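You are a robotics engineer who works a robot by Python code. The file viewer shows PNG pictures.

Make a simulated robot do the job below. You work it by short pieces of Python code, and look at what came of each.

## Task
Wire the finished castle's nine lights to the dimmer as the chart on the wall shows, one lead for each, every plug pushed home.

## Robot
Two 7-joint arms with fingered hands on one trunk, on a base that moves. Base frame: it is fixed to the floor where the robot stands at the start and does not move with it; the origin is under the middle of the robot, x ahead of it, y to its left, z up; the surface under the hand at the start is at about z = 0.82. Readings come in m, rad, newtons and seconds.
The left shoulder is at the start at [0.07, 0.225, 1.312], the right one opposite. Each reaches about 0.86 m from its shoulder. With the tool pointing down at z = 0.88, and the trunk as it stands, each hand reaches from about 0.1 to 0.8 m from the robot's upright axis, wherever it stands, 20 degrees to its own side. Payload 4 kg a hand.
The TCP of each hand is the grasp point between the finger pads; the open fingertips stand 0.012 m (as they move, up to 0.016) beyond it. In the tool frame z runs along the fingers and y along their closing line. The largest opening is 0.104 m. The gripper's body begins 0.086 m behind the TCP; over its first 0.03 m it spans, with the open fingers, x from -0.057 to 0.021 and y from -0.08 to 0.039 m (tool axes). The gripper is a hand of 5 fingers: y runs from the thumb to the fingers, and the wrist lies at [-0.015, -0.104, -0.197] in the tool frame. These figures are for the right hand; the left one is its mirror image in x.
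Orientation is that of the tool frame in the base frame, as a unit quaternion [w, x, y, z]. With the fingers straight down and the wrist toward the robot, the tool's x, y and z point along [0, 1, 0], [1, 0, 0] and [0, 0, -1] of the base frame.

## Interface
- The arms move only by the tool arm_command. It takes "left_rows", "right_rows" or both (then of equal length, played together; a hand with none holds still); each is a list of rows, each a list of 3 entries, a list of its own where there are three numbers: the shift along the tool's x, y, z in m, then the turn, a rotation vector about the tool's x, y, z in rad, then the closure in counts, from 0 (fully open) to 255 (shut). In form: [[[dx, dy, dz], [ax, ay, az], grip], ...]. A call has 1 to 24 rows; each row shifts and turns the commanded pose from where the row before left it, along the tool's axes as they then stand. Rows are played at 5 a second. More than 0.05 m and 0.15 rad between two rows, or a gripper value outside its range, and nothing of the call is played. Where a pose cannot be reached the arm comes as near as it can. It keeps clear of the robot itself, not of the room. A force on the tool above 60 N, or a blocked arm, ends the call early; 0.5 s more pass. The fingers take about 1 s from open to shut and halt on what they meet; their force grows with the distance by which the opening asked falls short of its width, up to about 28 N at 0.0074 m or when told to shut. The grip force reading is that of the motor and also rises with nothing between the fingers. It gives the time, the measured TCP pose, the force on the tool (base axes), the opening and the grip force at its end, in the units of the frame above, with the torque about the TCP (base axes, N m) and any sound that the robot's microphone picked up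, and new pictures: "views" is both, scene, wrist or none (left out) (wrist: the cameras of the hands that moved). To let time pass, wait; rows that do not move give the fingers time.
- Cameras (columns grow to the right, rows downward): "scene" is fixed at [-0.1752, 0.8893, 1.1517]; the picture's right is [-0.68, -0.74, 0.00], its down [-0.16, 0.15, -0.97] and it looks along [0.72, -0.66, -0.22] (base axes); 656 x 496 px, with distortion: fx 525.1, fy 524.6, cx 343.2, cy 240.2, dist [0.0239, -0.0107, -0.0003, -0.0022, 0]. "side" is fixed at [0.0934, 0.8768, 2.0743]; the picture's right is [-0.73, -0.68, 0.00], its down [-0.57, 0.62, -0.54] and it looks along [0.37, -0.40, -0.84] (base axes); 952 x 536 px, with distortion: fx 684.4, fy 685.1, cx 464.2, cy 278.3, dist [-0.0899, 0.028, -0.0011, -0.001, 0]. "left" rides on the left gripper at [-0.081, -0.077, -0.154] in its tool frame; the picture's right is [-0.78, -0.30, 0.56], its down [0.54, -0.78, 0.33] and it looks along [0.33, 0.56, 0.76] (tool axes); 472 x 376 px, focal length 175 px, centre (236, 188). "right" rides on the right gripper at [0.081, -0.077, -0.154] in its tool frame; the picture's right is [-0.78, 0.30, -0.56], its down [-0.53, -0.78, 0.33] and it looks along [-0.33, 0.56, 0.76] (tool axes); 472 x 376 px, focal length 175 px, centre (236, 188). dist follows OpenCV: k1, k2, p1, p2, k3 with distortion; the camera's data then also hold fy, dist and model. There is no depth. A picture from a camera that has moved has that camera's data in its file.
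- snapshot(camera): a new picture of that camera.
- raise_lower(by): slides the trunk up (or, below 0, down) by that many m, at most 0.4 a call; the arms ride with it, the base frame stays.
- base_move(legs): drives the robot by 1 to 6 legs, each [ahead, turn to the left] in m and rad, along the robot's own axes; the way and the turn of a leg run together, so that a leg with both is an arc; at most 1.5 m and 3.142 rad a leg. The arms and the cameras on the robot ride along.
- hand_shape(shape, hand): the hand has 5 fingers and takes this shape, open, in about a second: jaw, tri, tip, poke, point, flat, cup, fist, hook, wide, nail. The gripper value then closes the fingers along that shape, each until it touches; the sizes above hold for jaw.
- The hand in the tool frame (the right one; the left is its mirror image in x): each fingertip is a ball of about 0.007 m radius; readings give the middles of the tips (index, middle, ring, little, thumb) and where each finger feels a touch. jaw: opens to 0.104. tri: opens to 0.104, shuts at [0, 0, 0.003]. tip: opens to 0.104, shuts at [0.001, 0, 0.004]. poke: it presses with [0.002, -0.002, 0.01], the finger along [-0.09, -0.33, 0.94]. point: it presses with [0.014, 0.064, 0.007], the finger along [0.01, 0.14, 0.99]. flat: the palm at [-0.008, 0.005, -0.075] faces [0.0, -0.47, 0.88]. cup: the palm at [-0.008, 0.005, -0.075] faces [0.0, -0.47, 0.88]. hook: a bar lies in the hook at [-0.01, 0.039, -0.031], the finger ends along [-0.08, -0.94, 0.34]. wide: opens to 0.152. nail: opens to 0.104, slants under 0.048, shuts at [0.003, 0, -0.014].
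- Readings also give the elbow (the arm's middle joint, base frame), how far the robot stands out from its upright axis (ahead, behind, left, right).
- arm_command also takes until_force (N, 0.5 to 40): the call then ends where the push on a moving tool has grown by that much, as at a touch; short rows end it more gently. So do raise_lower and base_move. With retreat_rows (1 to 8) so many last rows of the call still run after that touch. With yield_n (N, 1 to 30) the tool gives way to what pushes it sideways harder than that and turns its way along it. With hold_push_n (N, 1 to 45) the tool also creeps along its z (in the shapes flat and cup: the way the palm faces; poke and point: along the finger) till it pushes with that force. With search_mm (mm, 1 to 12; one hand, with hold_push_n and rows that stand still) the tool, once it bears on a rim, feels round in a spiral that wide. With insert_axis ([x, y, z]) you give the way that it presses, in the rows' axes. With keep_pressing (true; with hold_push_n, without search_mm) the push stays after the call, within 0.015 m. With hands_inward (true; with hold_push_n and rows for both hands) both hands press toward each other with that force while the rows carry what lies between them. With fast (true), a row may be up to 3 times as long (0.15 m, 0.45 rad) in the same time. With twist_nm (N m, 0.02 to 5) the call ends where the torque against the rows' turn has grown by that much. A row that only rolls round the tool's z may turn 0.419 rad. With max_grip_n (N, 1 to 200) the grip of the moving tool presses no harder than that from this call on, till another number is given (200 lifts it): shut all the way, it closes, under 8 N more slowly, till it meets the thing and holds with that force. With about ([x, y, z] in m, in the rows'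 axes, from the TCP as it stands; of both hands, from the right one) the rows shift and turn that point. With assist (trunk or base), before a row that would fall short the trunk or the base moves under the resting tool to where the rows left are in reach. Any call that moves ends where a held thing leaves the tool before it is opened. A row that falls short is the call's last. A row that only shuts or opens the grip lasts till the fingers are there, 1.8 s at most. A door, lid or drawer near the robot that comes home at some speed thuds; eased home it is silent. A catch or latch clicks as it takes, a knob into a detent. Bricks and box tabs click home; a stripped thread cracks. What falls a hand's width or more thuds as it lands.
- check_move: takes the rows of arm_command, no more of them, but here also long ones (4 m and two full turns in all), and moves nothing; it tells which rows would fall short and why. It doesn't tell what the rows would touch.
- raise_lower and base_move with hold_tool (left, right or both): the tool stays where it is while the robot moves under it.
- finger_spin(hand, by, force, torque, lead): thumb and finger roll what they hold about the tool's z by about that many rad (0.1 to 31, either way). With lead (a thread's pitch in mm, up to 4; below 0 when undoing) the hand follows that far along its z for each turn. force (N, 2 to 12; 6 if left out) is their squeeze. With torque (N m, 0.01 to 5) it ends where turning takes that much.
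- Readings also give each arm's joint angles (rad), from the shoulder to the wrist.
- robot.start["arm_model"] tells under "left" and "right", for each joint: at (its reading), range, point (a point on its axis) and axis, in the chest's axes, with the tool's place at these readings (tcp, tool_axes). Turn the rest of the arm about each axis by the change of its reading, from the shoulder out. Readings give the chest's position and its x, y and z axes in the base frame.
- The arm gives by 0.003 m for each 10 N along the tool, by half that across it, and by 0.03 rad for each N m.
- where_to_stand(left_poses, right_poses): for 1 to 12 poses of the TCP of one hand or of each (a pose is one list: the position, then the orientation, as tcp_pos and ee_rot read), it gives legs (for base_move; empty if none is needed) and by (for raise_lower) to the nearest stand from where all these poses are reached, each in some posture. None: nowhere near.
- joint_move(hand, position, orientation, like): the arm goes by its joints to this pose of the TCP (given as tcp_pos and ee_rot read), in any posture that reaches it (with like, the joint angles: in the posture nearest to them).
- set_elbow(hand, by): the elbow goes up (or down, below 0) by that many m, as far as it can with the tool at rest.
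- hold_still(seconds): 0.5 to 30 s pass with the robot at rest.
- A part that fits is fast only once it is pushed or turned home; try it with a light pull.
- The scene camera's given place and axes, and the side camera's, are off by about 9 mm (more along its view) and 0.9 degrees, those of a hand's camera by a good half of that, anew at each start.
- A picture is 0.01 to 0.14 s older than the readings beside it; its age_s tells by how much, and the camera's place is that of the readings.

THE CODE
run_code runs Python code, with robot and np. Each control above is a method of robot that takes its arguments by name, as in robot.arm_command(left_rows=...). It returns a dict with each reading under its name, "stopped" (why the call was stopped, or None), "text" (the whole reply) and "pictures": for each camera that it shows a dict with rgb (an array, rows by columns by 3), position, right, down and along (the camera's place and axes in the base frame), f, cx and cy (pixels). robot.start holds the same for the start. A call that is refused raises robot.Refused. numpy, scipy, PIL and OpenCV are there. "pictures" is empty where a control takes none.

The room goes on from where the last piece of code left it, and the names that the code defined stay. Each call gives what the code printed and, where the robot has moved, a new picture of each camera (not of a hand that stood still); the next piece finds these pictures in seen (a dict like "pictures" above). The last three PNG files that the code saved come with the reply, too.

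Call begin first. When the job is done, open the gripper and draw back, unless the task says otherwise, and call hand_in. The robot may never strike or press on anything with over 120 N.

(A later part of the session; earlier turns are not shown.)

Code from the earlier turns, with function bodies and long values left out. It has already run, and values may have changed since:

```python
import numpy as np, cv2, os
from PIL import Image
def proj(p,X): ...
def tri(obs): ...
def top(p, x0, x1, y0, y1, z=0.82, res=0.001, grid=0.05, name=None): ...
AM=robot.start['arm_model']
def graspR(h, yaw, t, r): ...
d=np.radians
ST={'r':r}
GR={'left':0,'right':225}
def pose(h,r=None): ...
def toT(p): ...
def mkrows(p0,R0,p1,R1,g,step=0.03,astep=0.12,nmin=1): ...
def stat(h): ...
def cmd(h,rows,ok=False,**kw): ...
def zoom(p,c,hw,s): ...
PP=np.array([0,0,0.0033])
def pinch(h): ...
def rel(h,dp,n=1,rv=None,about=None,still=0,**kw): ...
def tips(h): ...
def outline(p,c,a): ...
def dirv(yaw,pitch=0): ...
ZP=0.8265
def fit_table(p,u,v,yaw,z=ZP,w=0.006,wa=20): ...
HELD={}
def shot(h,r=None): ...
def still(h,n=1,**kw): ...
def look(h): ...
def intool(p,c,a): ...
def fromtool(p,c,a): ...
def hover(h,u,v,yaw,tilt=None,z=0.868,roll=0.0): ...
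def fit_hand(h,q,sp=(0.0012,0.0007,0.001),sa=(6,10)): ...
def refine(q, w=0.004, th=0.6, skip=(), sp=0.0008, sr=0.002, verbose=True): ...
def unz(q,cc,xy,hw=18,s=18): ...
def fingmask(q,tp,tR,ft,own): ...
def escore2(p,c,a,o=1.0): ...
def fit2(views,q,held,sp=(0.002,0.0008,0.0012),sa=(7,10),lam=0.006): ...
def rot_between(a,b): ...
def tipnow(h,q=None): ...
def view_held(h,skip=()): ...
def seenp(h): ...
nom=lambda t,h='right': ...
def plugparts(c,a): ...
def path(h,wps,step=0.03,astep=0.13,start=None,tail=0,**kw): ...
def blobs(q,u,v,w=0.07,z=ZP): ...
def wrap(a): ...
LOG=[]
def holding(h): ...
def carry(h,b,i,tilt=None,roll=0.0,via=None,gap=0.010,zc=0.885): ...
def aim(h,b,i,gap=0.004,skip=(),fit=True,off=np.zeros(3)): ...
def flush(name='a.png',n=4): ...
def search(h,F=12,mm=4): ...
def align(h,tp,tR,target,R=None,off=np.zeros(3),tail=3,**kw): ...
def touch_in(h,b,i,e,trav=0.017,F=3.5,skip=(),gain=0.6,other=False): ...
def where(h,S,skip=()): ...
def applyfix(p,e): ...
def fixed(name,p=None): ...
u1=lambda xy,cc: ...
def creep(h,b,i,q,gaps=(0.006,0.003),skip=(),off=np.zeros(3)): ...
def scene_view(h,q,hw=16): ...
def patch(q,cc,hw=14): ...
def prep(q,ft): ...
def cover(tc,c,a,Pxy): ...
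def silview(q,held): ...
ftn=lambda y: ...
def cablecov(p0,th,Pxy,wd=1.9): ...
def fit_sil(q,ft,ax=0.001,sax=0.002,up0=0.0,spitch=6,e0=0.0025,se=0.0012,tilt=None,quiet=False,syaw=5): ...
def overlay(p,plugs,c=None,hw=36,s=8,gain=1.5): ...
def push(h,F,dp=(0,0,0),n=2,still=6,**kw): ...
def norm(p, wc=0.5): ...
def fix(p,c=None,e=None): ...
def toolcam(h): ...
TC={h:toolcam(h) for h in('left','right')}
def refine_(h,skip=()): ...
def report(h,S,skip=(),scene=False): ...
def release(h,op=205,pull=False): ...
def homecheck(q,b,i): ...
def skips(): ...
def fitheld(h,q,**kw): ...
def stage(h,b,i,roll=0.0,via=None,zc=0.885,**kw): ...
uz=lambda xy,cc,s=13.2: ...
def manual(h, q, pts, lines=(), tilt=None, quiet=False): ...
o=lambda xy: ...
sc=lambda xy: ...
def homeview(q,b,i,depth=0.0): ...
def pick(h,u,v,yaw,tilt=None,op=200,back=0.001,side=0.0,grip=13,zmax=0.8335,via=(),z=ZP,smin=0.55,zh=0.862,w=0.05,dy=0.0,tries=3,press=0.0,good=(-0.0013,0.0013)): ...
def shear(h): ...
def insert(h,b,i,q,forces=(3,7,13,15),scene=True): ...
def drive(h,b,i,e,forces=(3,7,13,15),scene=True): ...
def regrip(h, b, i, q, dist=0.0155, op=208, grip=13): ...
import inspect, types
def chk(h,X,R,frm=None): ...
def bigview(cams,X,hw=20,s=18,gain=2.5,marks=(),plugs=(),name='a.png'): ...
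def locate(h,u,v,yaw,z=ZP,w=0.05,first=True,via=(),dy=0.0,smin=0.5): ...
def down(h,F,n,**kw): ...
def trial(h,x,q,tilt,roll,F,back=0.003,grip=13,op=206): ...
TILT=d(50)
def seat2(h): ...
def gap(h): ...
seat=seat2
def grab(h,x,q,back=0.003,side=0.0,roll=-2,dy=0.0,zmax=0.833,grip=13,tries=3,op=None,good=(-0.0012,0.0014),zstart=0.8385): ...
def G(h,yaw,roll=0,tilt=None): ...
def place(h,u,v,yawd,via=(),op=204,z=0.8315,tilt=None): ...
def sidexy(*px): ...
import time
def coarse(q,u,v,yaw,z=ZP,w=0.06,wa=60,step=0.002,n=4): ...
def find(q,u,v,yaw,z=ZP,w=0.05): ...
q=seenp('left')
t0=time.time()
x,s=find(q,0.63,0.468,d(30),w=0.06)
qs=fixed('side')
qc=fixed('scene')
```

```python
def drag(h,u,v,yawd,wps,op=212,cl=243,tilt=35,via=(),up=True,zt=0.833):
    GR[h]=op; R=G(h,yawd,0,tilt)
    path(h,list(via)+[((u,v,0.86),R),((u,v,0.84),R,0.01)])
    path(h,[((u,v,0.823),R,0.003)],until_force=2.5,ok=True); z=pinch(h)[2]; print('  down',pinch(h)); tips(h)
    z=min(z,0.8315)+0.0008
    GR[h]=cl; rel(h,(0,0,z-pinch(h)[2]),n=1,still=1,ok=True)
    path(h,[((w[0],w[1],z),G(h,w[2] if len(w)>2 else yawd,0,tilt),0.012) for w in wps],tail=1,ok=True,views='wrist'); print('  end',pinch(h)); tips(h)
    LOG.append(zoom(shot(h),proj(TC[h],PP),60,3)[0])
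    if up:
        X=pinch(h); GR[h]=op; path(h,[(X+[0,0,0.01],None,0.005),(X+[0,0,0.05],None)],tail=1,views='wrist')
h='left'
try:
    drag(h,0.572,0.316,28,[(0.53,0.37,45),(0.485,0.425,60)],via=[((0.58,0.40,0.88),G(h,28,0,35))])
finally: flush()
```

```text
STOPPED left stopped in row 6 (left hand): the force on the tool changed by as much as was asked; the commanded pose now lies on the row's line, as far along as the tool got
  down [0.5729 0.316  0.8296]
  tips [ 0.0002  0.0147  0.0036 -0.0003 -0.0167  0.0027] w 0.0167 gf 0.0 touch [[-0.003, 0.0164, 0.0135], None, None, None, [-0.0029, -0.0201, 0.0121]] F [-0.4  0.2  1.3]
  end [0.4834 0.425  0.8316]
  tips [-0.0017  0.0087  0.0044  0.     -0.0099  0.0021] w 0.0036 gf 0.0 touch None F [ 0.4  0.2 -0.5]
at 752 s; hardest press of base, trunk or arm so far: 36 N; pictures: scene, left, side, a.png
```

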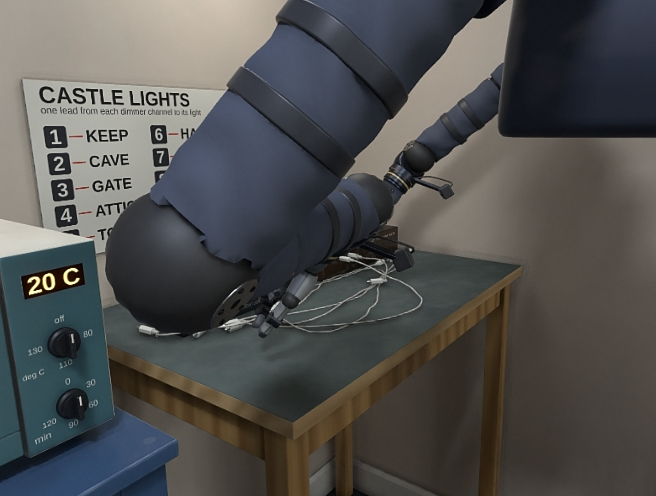

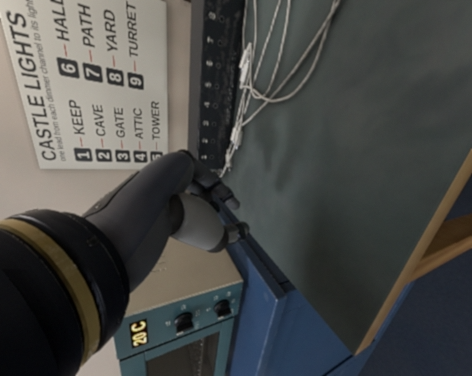

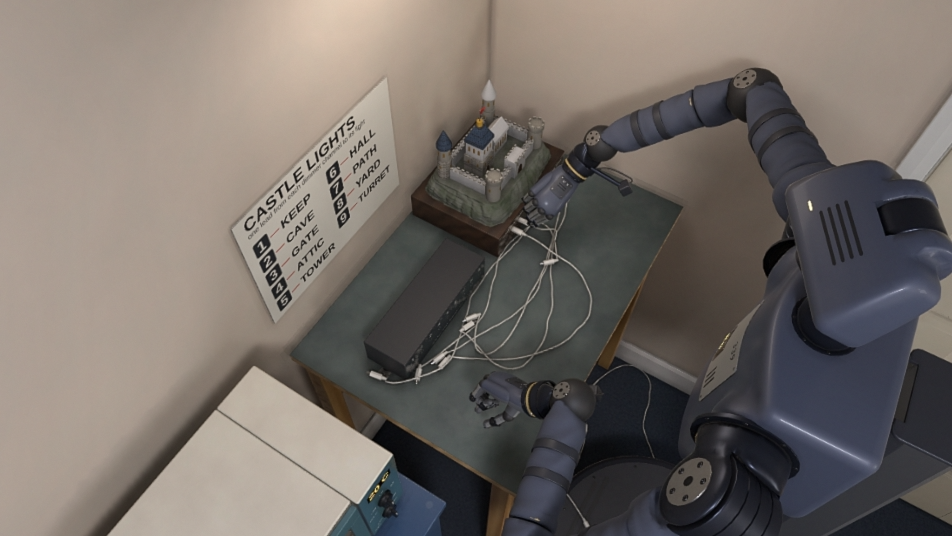

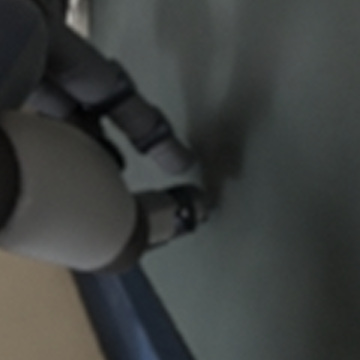

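```python
qs=fixed('side'); top(qs,0.40,0.74,0.12,0.53,z=0.825,res=0.0004,grid=0.02,name='top.png');
```

```text
at 752 s; hardest press of base, trunk or arm so far: 36 N; pictures: top.png
```

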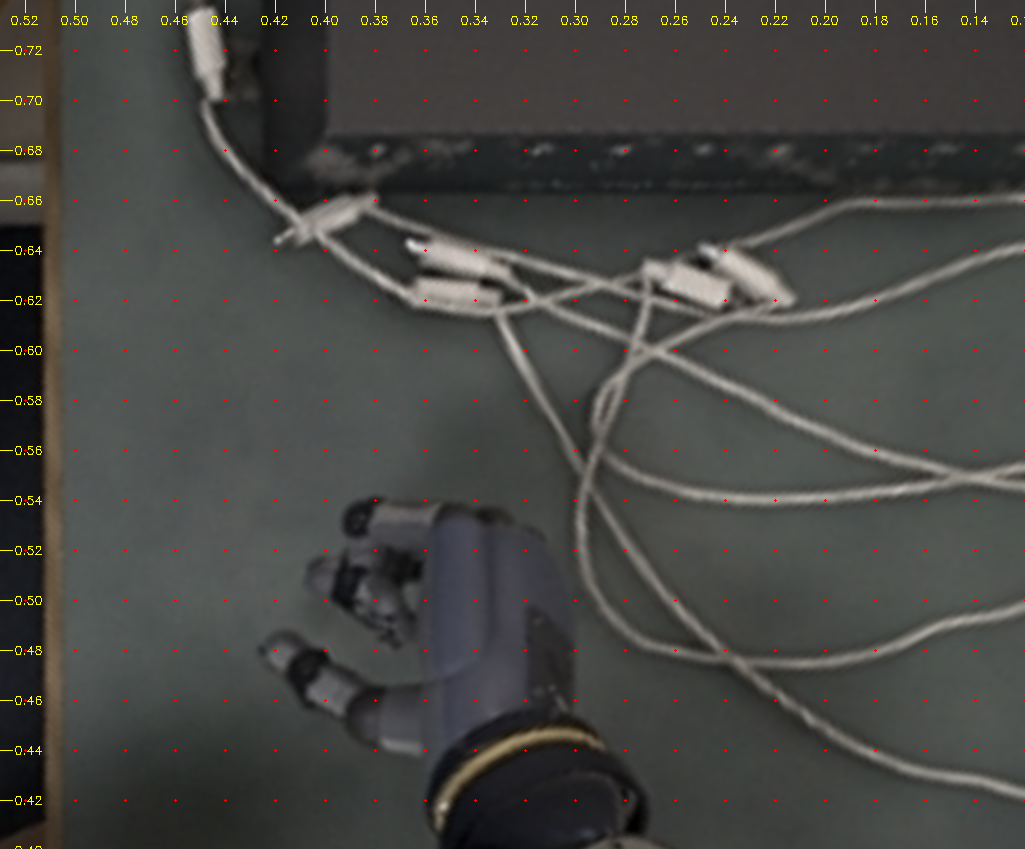

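```python
def slide(h,wps,F=1.5,step=0.01,tilt=None,roll=-1,**kw):
    p,R=pose(h); z=pinch(h)[2]; rows=[]; R0=R
    for w in wps:
        R1=G(h,w[2],roll,tilt); p1=np.array([w[0],w[1],z])-R1@PP; rows+=mkrows(p,R,p1,R1,GR[h],step,0.08); p,R=p1,R1
    for i in range(0,len(rows),24):
        r=cmd(h,rows[i:i+24],hold_push_n=F,insert_axis=(pose(h)[1].T@[0,0,-1.]).tolist(),ok=True,views='wrist',**kw)
        if r['stopped']: break
    print('  slid to',pinch(h)); tips(h)
def pic(h,hw=60,s=3,gain=1.3):
    LOG.append((255*np.clip(zoom(shot(h),proj(TC[h],PP),hw,s)[0]/255.*gain,0,1)).astype(np.uint8))
def forkdown(h,u,v,yawd,op=222,cl=255,via=(),roll=-1):
    GR[h]=op; R=G(h,yawd,roll)
    path(h,list(via)+[((u,v,0.858),R),((u,v,0.84),R,0.01)],views='wrist'); pic(h,40,4.5)
    path(h,[((u,v,0.822),R,0.003)],until_force=2.5,ok=True,views='wrist'); print('  down',pinch(h)); tips(h); pic(h,40,4.5)
    GR[h]=cl; still(h,3,max_grip_n=8,ok=True,views='wrist'); tips(h); pic(h,40,4.5)
h='left'
try:
    forkdown(h,0.637,0.388,35,via=[((0.58,0.40,0.875),G(h,40))])
    if pinch(h)[2]<0.833:
        slide(h,[(0.58,0.40,45)]); pic(h)
finally: flush()
```

```text
STOPPED left stopped in row 6 (left hand): the force on the tool changed by as much as was asked; the commanded pose now lies on the row's line, as far along as the tool got
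  down [0.6372 0.3875 0.83  ]
  tips [-0.0002  0.0141  0.0043  0.0002 -0.0148  0.002 ] w 0.0126 gf 0.1 touch None F [ 0.1 -0.6  1.2]
  tips [-0.0006  0.0108  0.0047  0.0001 -0.0101  0.0024] w 0.0028 gf 8.0 touch [[-0.0026, 0.006, 0.0051], None, None, None, [-0.0021, -0.0045, 0.0047]] F [ 0.6 -0.5  2.6]
  slid to [0.5799 0.3996 0.8303]
  tips [-0.0006  0.0108  0.0047  0.0001 -0.0101  0.0024] w 0.0023 gf 8.3 touch [[-0.002, 0.0058, 0.0052], None, None, None, [-0.0012, -0.0046, 0.0051]] F [0.5 0.8 1.4]
at 767 s; hardest press of base, trunk or arm so far: 36 N; pictures: scene, left, side, a.png
```

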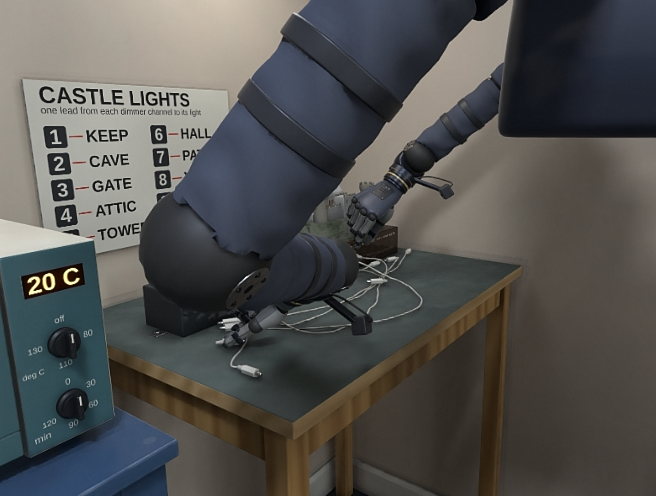

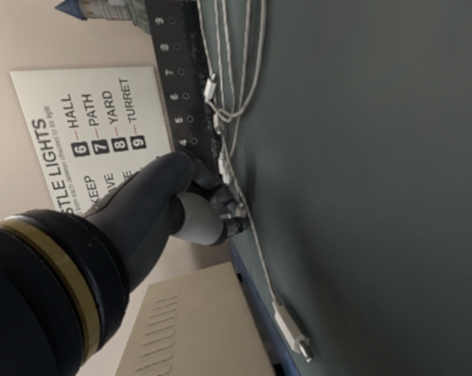

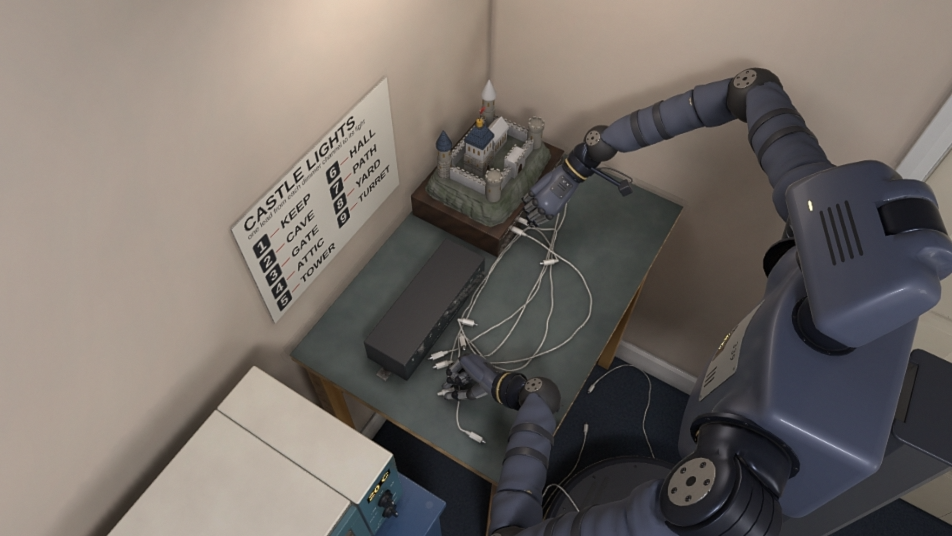

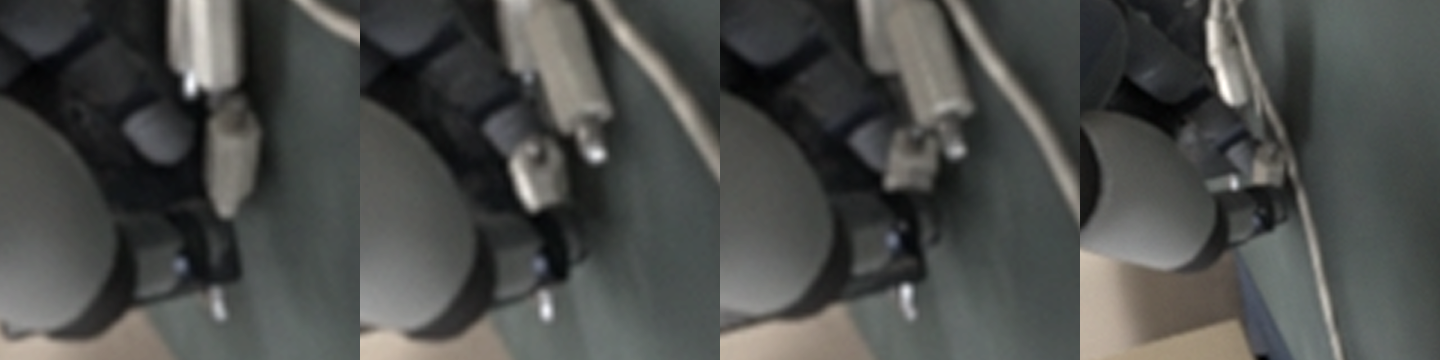

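```python
qs=fixed('side'); im=top(qs,0.40,0.70,0.12,0.53,z=0.825,res=0.0004,grid=0.02,name='top.png')
q=seenp('left'); bigview([q,fixed('scene')],pinch('left'),hw=30,s=12,gain=1.5)
```

```text
at 767 s; hardest press of base, trunk or arm so far: 36 N; pictures: top.png, a.png
```

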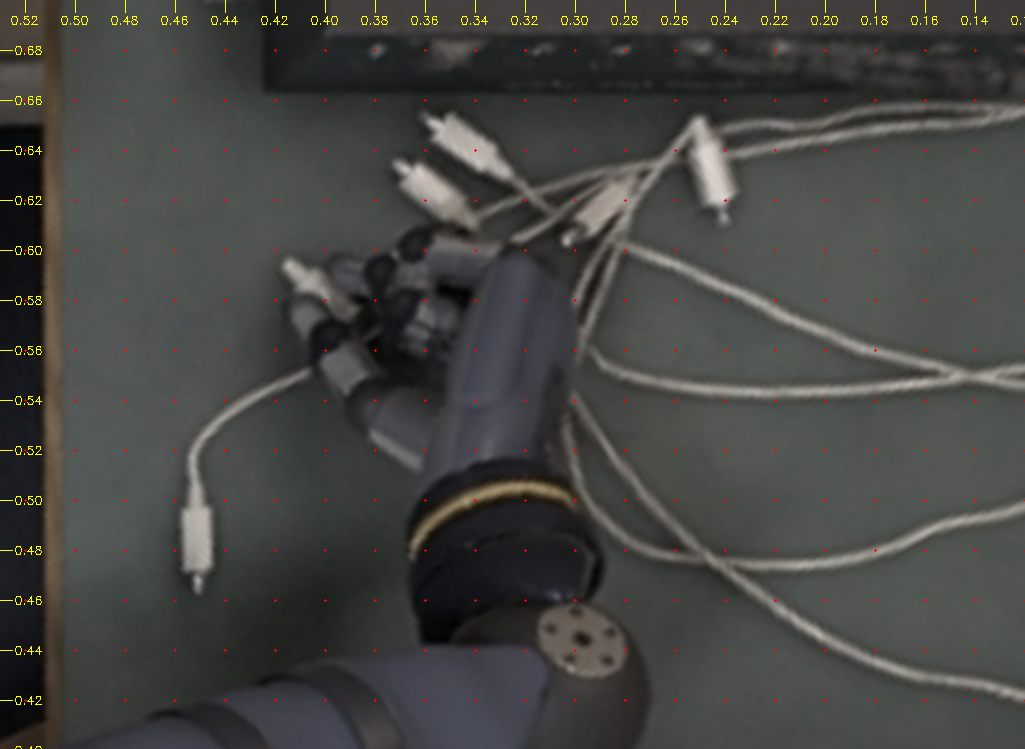

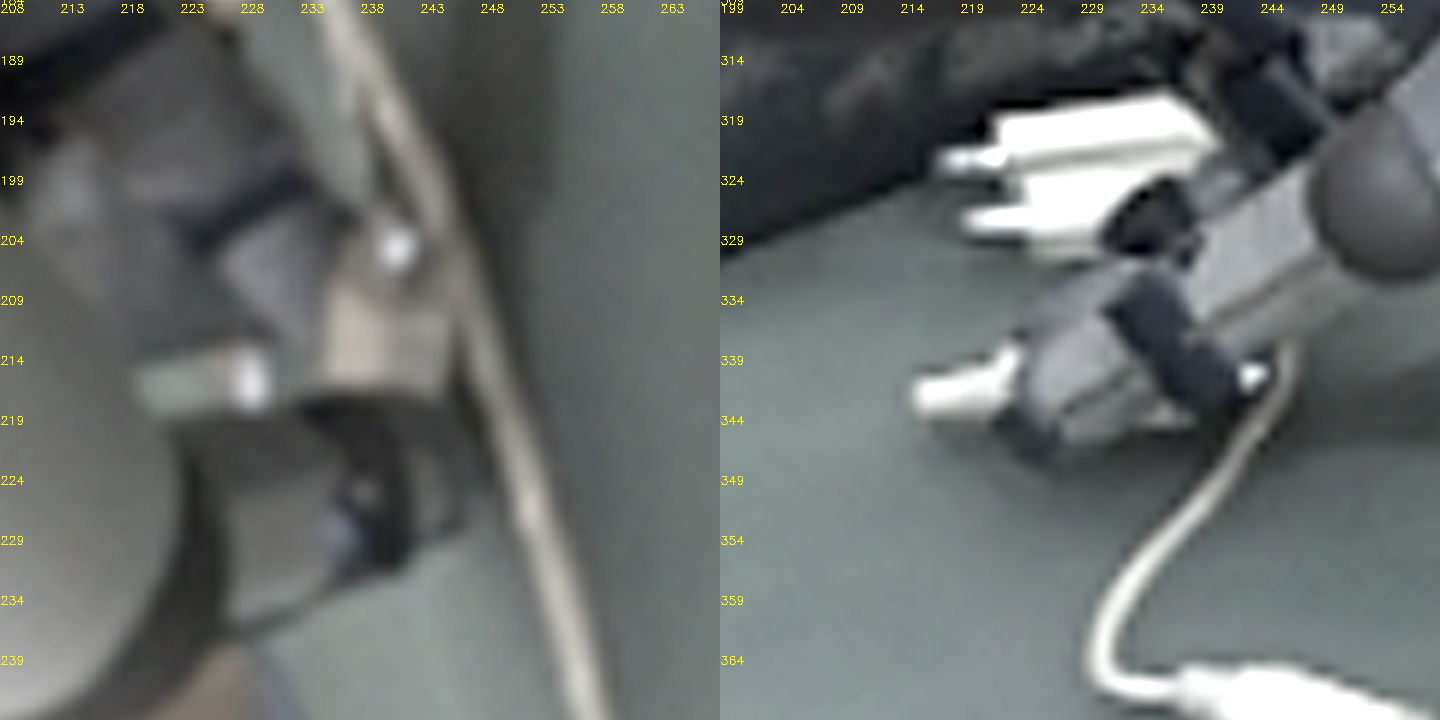

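```python
def spheres(h,g=0.017):
    s=1 if h=='left' else -1; k=g-0.017
    S=np.array([[0,g,0.004,.0075],[-.002,.028+0.7*k,-.015,.008],[-.005,.034+0.4*k,-.038,.009],[-.008,.022,-.066,.011],[-.01,.012,-.085,.014],
      [.011,.038,-.048,.009],[.028,.038,-.050,.009],[.045,.030,-.058,.009],[0,-g,.003,.008],[0,-.03-0.7*k,-.02,.01],[-.003,-.04-0.3*k,-.05,.014],[0,-.045,-.08,.02],
      [.017,-.01,-.11,.035],[.015,-.06,-.15,.038],[.015,-.104,-.197,.045]]); S[:,0]*=s; return S
BOXES={'dimmer':((0.661,0.124,0.8),(0.77,0.4215,0.889)),'castle':((0.661,-0.24,0.8),(0.9,0.068,0.889)),'rock':((0.678,-0.225,0.8),(0.9,0.05,1.0)),'oven':((0.50,0.61,0.6),(1.0,1.0,1.03)),'wall':((-1,-0.5,0),(2,-0.305,2))}
def clear(h,X,R,g=0.017,skip=(0,8)):
    S=spheres(h,g); P=np.array(X)+(S[:,:3]-PP)@R.T; best=(9,None,None)
    for nm,(lo,hi) in BOXES.items():
        dd=np.linalg.norm(np.maximum(np.maximum(np.array(lo)-P,P-np.array(hi)),0),axis=1)-S[:,3]; j=int(np.argmin(dd))
        if dd[j]<best[0]: best=(round(float(dd[j]),4),nm,j)
    return best
p,R=pose('left'); ims=[]
for cam in (fixed('side'),fixed('scene')):
    c=proj(cam,p+R@[0.01,-0.02,-0.08]); im,f=zoom(cam,c,75,5); im=np.clip(im*1.6,0,255).astype(np.uint8)
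    for x in spheres('left',0.0105):
        P=p+R@x[:3]; rr=x[3]*cam['f']/((P-cam['position'])@cam['along'])*5; cv2.circle(im,tuple(int(v) for v in f(proj(cam,P))),int(rr),(255,0,0),1)
    ims.append(im)
Image.fromarray(np.hstack(ims)).save('a.png')
print(clear('left',(0.618,0.474,0.8452),G('left',114,-2,44)))
for yaw in (150,165,180): print(yaw,chk('left',(0.487,0.45,0.83),G('left',yaw))[:120])
```

```text
(0.0004, 'dimmer', 4)
150 every row is in reach
left fingertips at the last pose, as now bent (base frame): [[0.395, 0.544, 0.828], [0.432, 0.519,
165 every row is in reach
left fingertips at the last pose, as now bent (base frame): [[0.393, 0.545, 0.828], [0.434, 0.53, 
180 every row is in reach
left fingertips at the last pose, as now bent (base frame): [[0.39, 0.544, 0.828], [0.434, 0.541,
at 773 s; hardest press of base, trunk or arm so far: 36 N; pictures: scene, side, a.png
```

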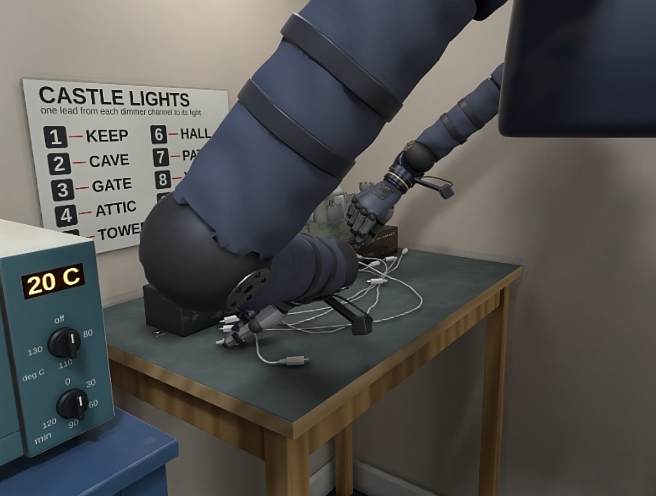

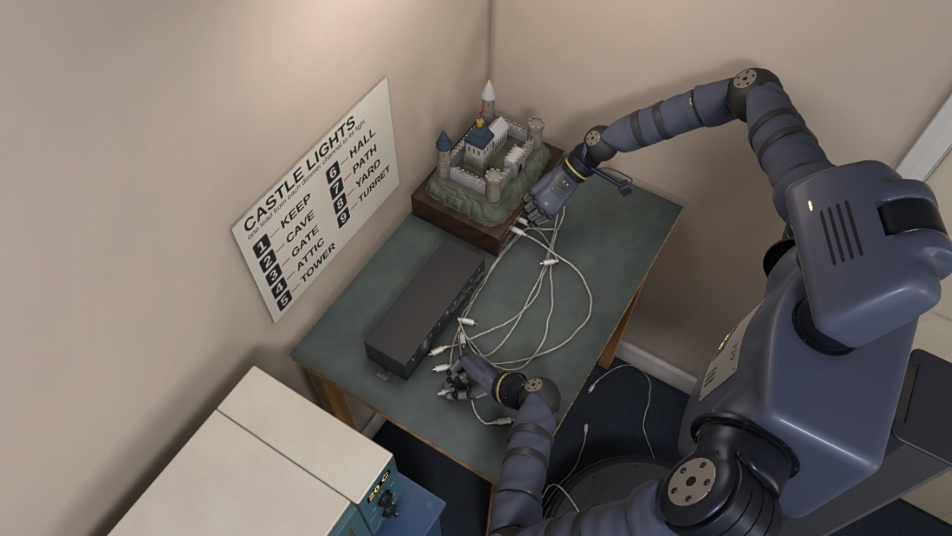

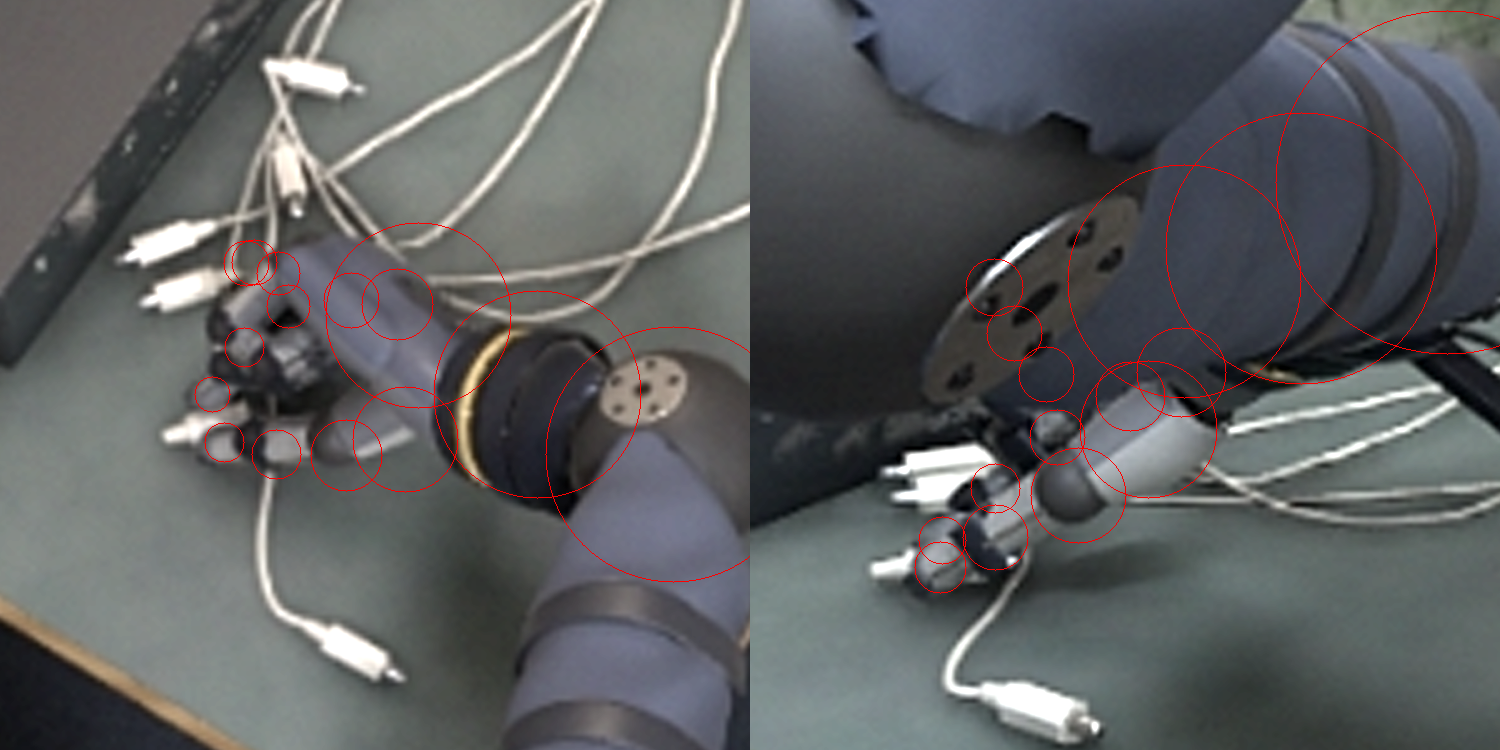

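```python
def spheres(h,g=0.017):
    s=1 if h=='left' else -1; k=g-0.017
    S=np.array([[0,g,0.004,.0075],[-.002,.028+0.7*k,-.015,.008],[-.005,.034+0.4*k,-.038,.009],[-.008,.022,-.066,.011],[-.01,.012,-.085,.014],
      [.011,.034,-.036,.009],[.028,.034,-.038,.009],[.045,.028,-.048,.009],[0,-g,.003,.008],[0,-.03-0.7*k,-.02,.01],[-.003,-.04-0.3*k,-.05,.014],[0,-.045,-.08,.02],
      [.017,-.01,-.11,.03],[.015,-.06,-.15,.038],[.015,-.104,-.197,.042],[.04,.025,-.075,.014]]); S[:,0]*=s; return S
h='left'; print(clear(h,(0.565,0.425,0.833),G(h,150,0,42)))
try:
    place(h,0.565,0.425,150,via=[((0.57,0.42,0.86),G(h,100))],z=0.8335,tilt=42)
    X=pinch(h); path(h,[(X+[0,0,0.03],None,0.015),((0.48,0.47,0.96),G(h,90,0,35))],views='wrist')
    GR['right']=190; X=pinch('right')
    path('right',[(X+[-0.04,0,0.03],None),((0.46,0.20,0.93),G('right',-50,0,35))],tail=1,views='wrist')
finally: flush()
top(fixed('side',toT(robot.snapshot(camera='side')['pictures']['side'])),0.35,0.70,0.0,0.53,z=0.825,res=0.0005,grid=0.05,name='top.png');
```

```text
(0.0185, 'dimmer', 4)
  placed True
at 792 s; hardest press of base, trunk or arm so far: 36 N; pictures: scene, right, left, side, top.png
```

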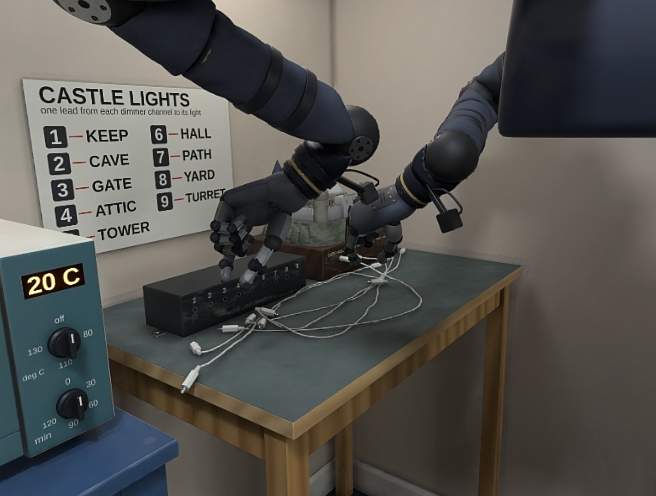

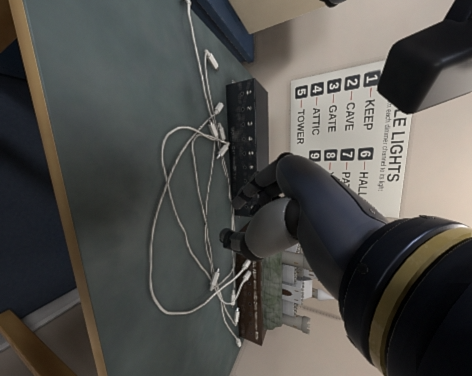

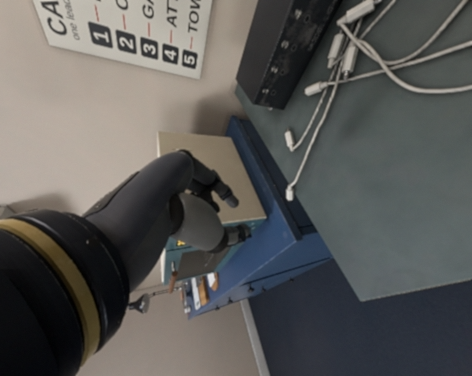

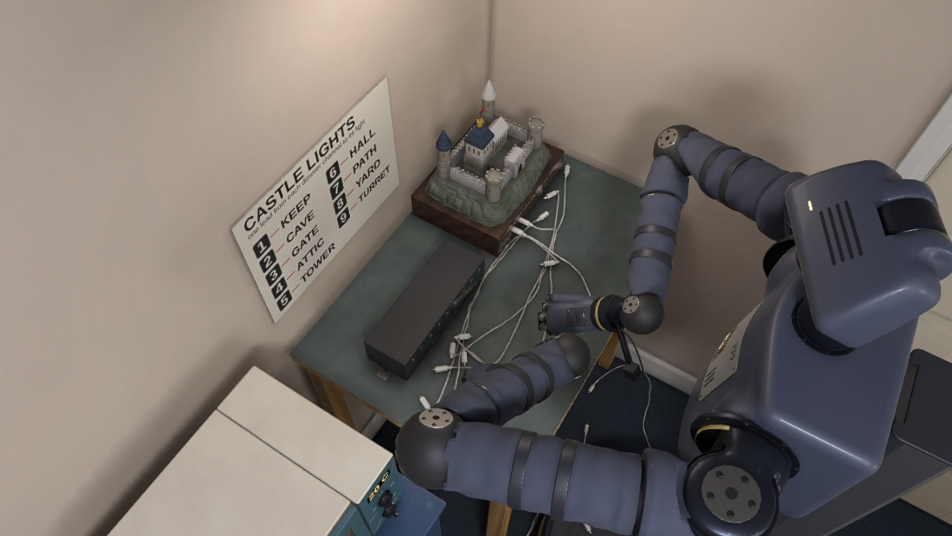

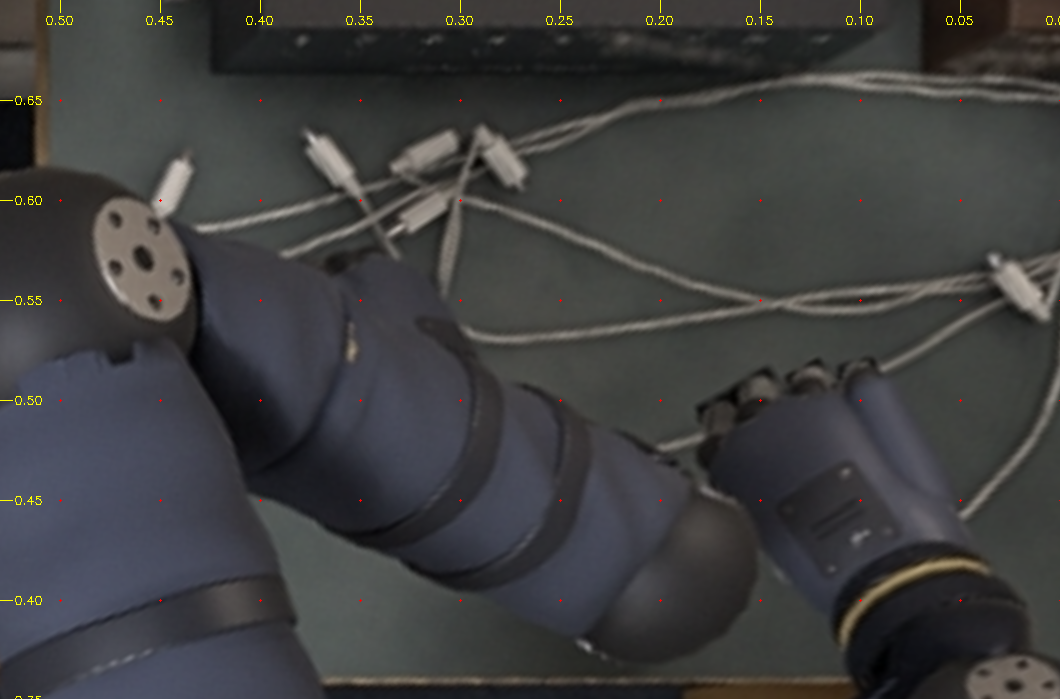

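```python
q=seenp('left'); print(np.round(coarse(q,0.52,0.49,d(115),w=0.05),3)); x,s=find(q,0.52,0.49,d(115),w=0.05); print(x,np.degrees(x[2]),s); LOG.append(overlay(q,[(np.r_[x[:2],ZP],dirv(x[2]))],hw=45,s=4)); flush()
def track(q,u,v,yaw,z=ZP,w=0.04):
    best=None
    for cu,cv,cy,sc in coarse(q,u,v,yaw,z,w,wa=45,n=2):
        x,s=fit_table(q,cu,cv,cy,z=z,w=0.004,wa=15)
        if best is None or s>best[1]: best=(x,s)
        if s>0.6: break
    return best
def chase(h,u,v,yaw,lim=(-30,178),via=(),n=6,op=180,w=0.07,back=0.003,vmax=0.009,zg=0.8283):
    GR[h]=op; cl=lambda y: d(np.clip(np.degrees(y),*lim)); x=np.array([u,v,yaw]); vel=np.zeros(3); tp=None; z=0.868
    for k in range(n):
        xp=x+vel*2.0
        path(h,list(via)+[(np.r_[xp[:2],z],graspR(h,cl(xp[2]),d(38),0))],tail=1,views='wrist'); via=(); t=ST['r']['clock']
        q=fix(shot(h)); x2,s=track(q,*xp,w=w if k==0 else 0.035); t1=time.time()
        print('t',t,'at',x2[:2],round(np.degrees(x2[2])),round(s,2)); LOG.append(overlay(q,[(np.r_[x2[:2],ZP],dirv(x2[2]))],hw=45,s=4))
        if s<0.42: print('NOT FOUND'); return False
        if tp is not None: vel=(x2-x)/(t-tp)
        near=np.linalg.norm(x2[:2]-xp[:2])<0.015 and abs(cl(x2[2])-cl(xp[2]))<d(20)
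        x=x2; z=0.85
        if tp is not None and near and np.linalg.norm(vel[:2])<vmax:
            xg=x+vel*1.8*(np.linalg.norm(vel[:2])>0.0012); R=graspR(h,cl(xg[2]),TILT,d(-2)); X=np.r_[xg[:2],0]-dirv(xg[2])*back
            c=clear(h,X+[0,0,zg],R,0.021); print('  vel',np.round(vel[:2]*1000,1),'clear',c)
            if c[0]<0 or abs(xg[2]-cl(xg[2]))>d(25): return False
            path(h,[(X+[0,0,0.838],R,0.012),(X+[0,0,zg],R,0.005)],start=(q['tp'],q['tR']),ok=True); tips(h)
            GR[h]=255; still(h,4,max_grip_n=13,ok=True,views='wrist'); tips(h); pic(h,30,6); e=seat(h); print('  seat',e,'gap',gap(h),pinch(h))
            c0,a0=nom(TILT,h); HELD[h]=(c0+a0*(back-0.001),a0)
            return holding(h)
        tp=t
    return False
```

```text
[[0.534 0.508 2.531 0.97 ]
 [0.542 0.498 2.007 0.641]
 [0.5   0.49  3.054 0.401]
 [0.486 0.49  3.054 0.373]]
[0.5321 0.509  2.1462] 122.96886563351896 0.8199405276762904
at 792 s; hardest press of base, trunk or arm so far: 36 N; pictures: a.png
```

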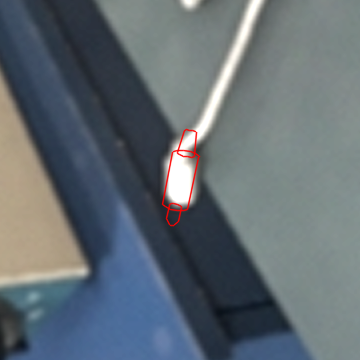

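```python
def ridges(q,P0,P1,z=0.823,thr=0.35):
    n=int(np.linalg.norm(np.array(P1)-P0)/0.0005); T=np.linspace(0,1,n)[:,None]; P=np.c_[np.array(P0)*(1-T)+np.array(P1)*T,np.full(n,z)]
    uv=proj(q,P).astype(np.float32); g=np.log(np.clip(q['rgb'].astype(np.float32).mean(2),8,255)); I=cv2.remap(g,uv[None,:,0],uv[None,:,1],cv2.INTER_LINEAR)[0]
    from scipy.signal import find_peaks
    pk,pr=find_peaks(I,prominence=thr); return [P[j,:2] for j in pk]
h='left'
try:
    ok=chase(h,0.532,0.505,d(120),n=4)
    if ok:
        X=pinch(h); path(h,[(X+[0,0,0.015],None,0.008),((0.50,0.43,0.86),G(h,80))],tail=1,views='wrist'); tips(h); pic(h,30,6)
    else:
        GR[h]=190; path(h,[((0.56,0.44,0.86),G(h,100,0,38))],tail=1,views='wrist'); q=fix(shot(h)); rs=ridges(q,(0.47,0.44),(0.64,0.44)); print(rs)
        if rs: forkdown(h,rs[0][0]-0.003,0.44,100,op=195)
finally: flush()
```

```text
t 798.5 at [0.5355 0.5007] 101 0.63
t 800.5 at [0.5512 0.4737] 98 0.47
t 803.3 at [0.6015 0.4615] 154 0.41
NOT FOUND
[array([0.5608, 0.44  ]), array([0.5848, 0.44  ])]
  down [0.5588 0.4411 0.8578]
  tips [-0.0008  0.0196  0.0042  0.     -0.0211  0.003 ] w 0.025 gf 0.0 touch None F [ 0.3 -1.3 -0.4]
  tips [-0.0019  0.0043  0.0042  0.0007 -0.0046  0.0027] w 0.0001 gf 7.6 touch None F [ 0.5 -0.4  0.2]
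at 811 s; hardest press of base, trunk or arm so far: 36 N; pictures: scene, left, side, a.png
```

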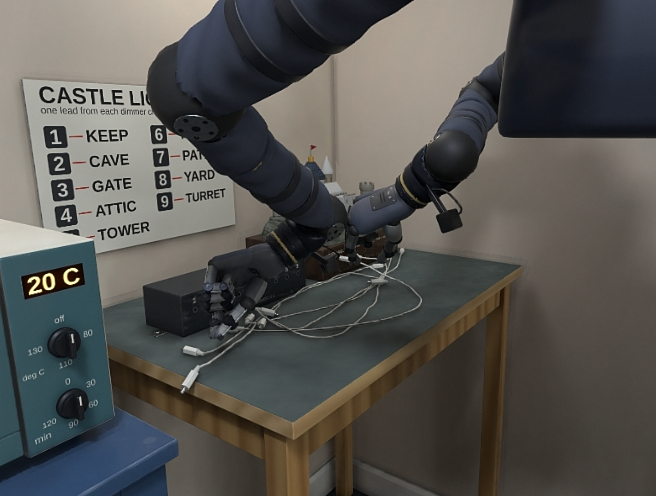

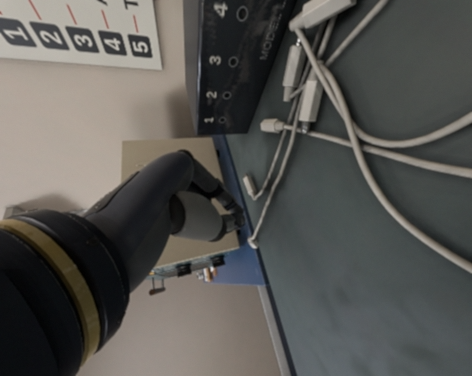

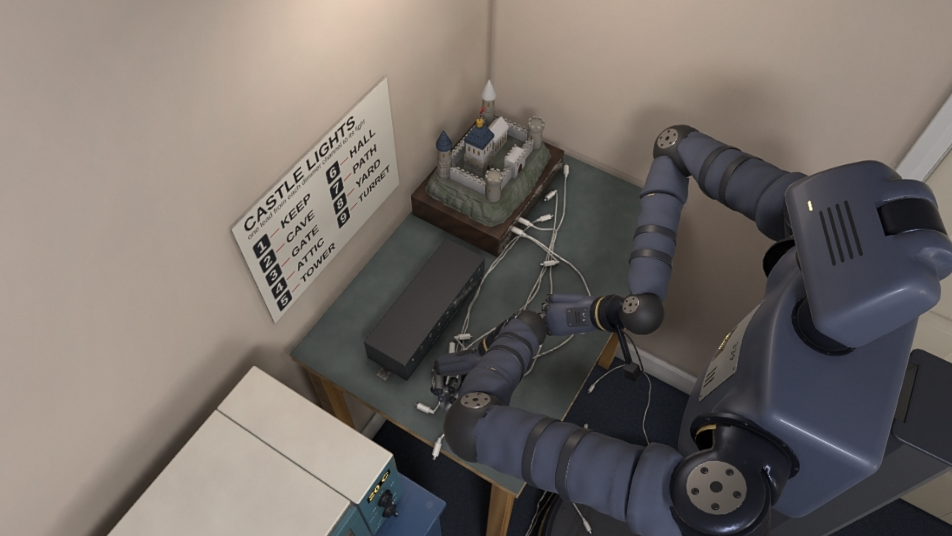

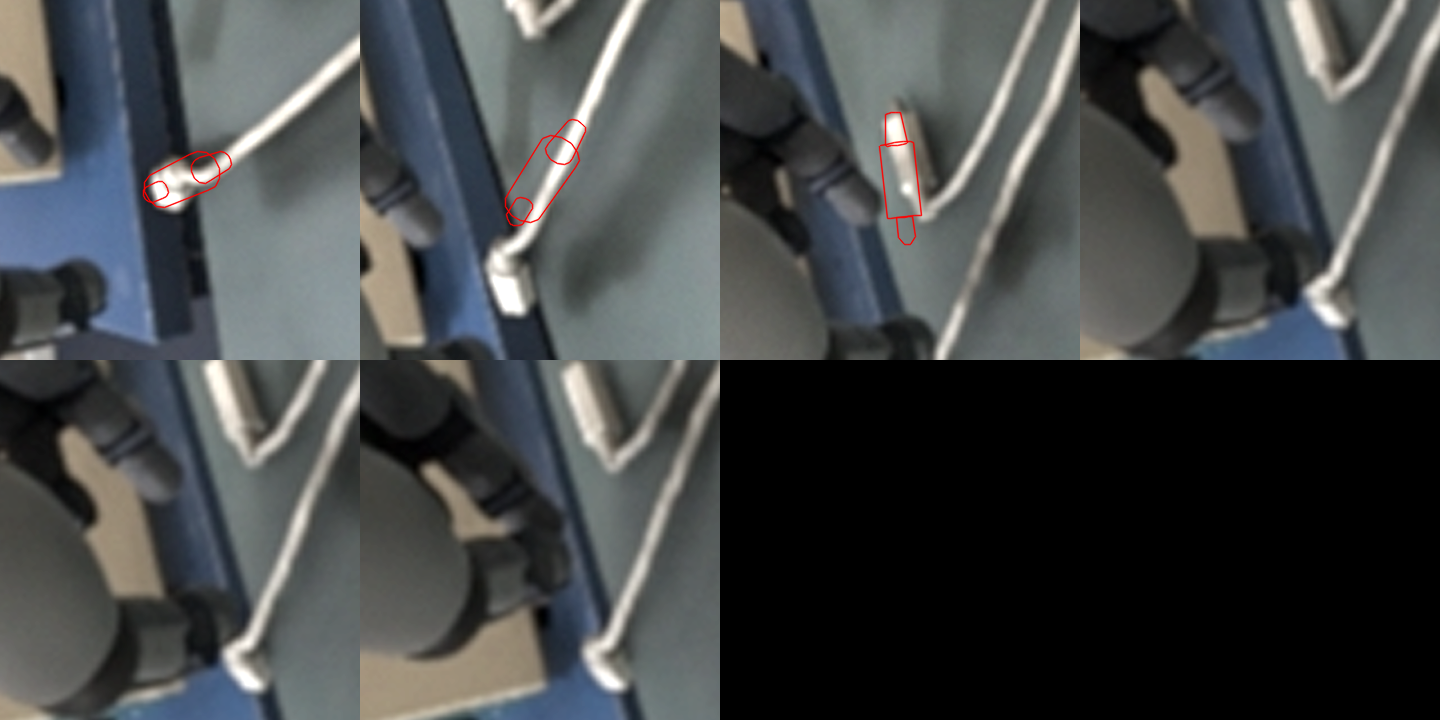

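```python
print(ST['r']['text'][:1500]); stat('left'); print(np.round(AM['left']['range'],2)); print(chk('left',(0.558,0.44,0.828),G('left',100))[:700])
```

```text
clock: 810.7
left_tcp_pos: [0.4661, 0.5367, 0.8601]
left_ee_rot: [-0.306, 0.522, 0.767, 0.215]
left_wrist_force: [0.6, -0.3, 0.2]
left_mean force: [0.06, 0.02, -0.03]
left_torque: [-0.02, 0.03, 0.02]
left_grip_width: 0.0001
left_grasp_force: 7.6
left_shape: tip
left_fingertips: [[-0.0019, 0.0043, 0.0042], [0.0093, -0.0033, -0.0519], [0.0256, -0.0073, -0.06], [0.0364, -0.0084, -0.0659], [0.0007, -0.0046, 0.0027]]
left_joint angles: [1.185, 0.082, -2.051, 1.351, 0.618, -1.768, 1.48]
left_elbow: [0.313, 0.621, 1.1786]
right_tcp_pos: [0.4113, 0.2838, 0.9303]
right_ee_rot: [0.283, 0.318, 0.899, -0.101]
right_wrist_force: [-0.4, 0.3, 0.7]
right_mean force: [0.19, -0.03, 0.1]
right_torque: [-0.02, 0.0, -0.01]
right_grip_width: 0.0252
right_grasp_force: 0.0
right_shape: tip
right_fingertips: [[-0.0001, 0.0203, 0.004], [-0.0089, -0.0043, -0.0473], [-0.0249, -0.0073, -0.0561], [-0.0357, -0.0079, -0.062], [0.0003, -0.0211, 0.0027]]
right_joint angles: [1.131, 0.593, -2.002, 2.271, 0.014, -1.602, 1.042]
right_elbow: [0.3932, -0.0009, 1.185]
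left joints allow a turn about the tool's z of: [2.443, 0.0]
trunk travel left (down, up): [-0.809, 0.131]
robot x, y, heading: [-0.0003, 0.3162, 0.208]
stands out: [0.557, 0.27, 0.309, 0.468]
chest position: [-0.0025, 0.3147, 1.3135]
chest axes: [[0.9789, 0.2041, -0.0002], [-0.2041, 0.9789, 0.0001], [0.0002, 0.0, 1.0]]
hardest press of base, trunk or arm so far: 36 N
stops so far: 3
left p [0.5592 0.4389 0.8601] F [ 0.5 -0.4  0.2] w 0.0001 gf 7.6 elb [0.425 0.551 1.179] q [ 1.18  0.08 -2.05  1.35  0.62 -1.77  1.48]
[[-1.15  2.97]
 [-0.4   2.57]
 [-2.57  2.57]
 [ 0.03  2.51]
 [-2.86  2.86]
 [-2.01  2.01]
 [-3.    3.  ]]
left hand would fall short: row 1 (row 1: the arm would meet the other arm; short by 0.029 m and 0.105 rad; the last pose is in reach with the trunk moved by 0.05 m; with assist the robot looks for a place from which the rows are in reach)
left fingertips at the last pose, as now bent (base frame): [[0.469, 0.538, 0.827], [0.478, 0.498, 0.876], [0.475, 0.502, 0.892], [0.471, 0.505, 0.904], [0.461, 0.536, 0.83]]
at 816 s; hardest press of base, trunk or arm so far: 36 N; pictures: scene, side
```

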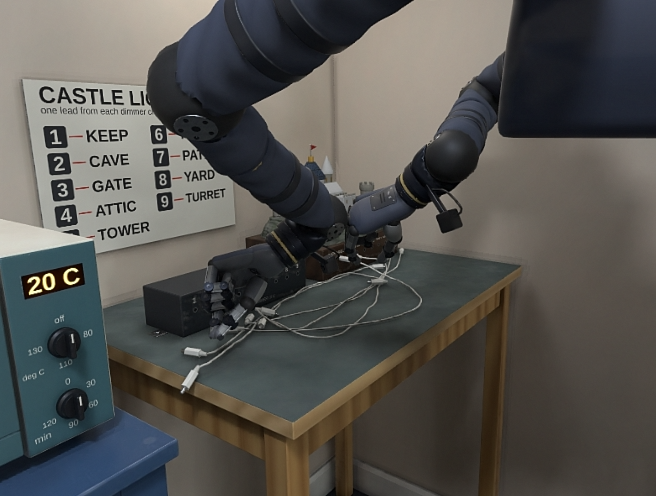

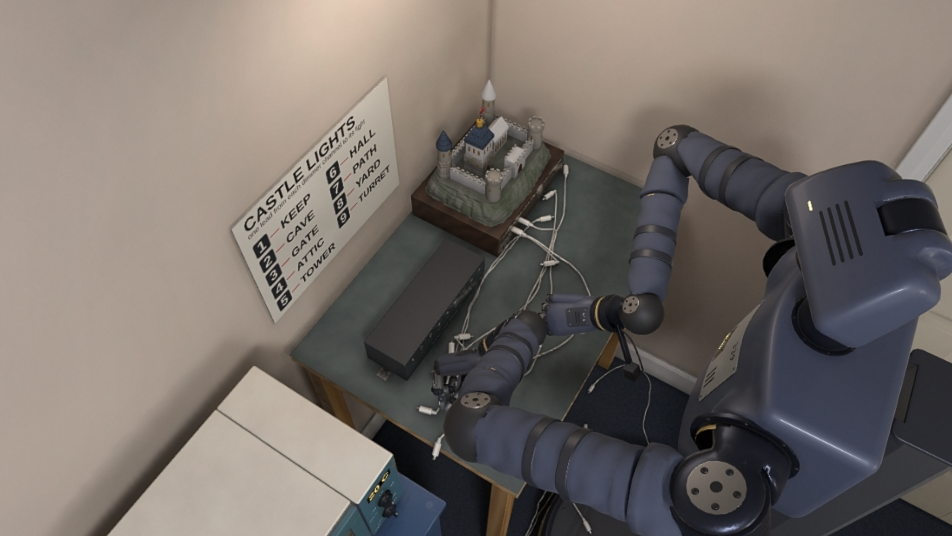

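```python
ql=seenp('left'); qs=fixed('side'); qc=fixed('scene')
bigview([qc,qs,ql],np.array([0.528,0.52,0.818]),hw=24,s=12,gain=1.1)
```

```text
at 816 s; hardest press of base, trunk or arm so far: 36 N; pictures: a.png
```

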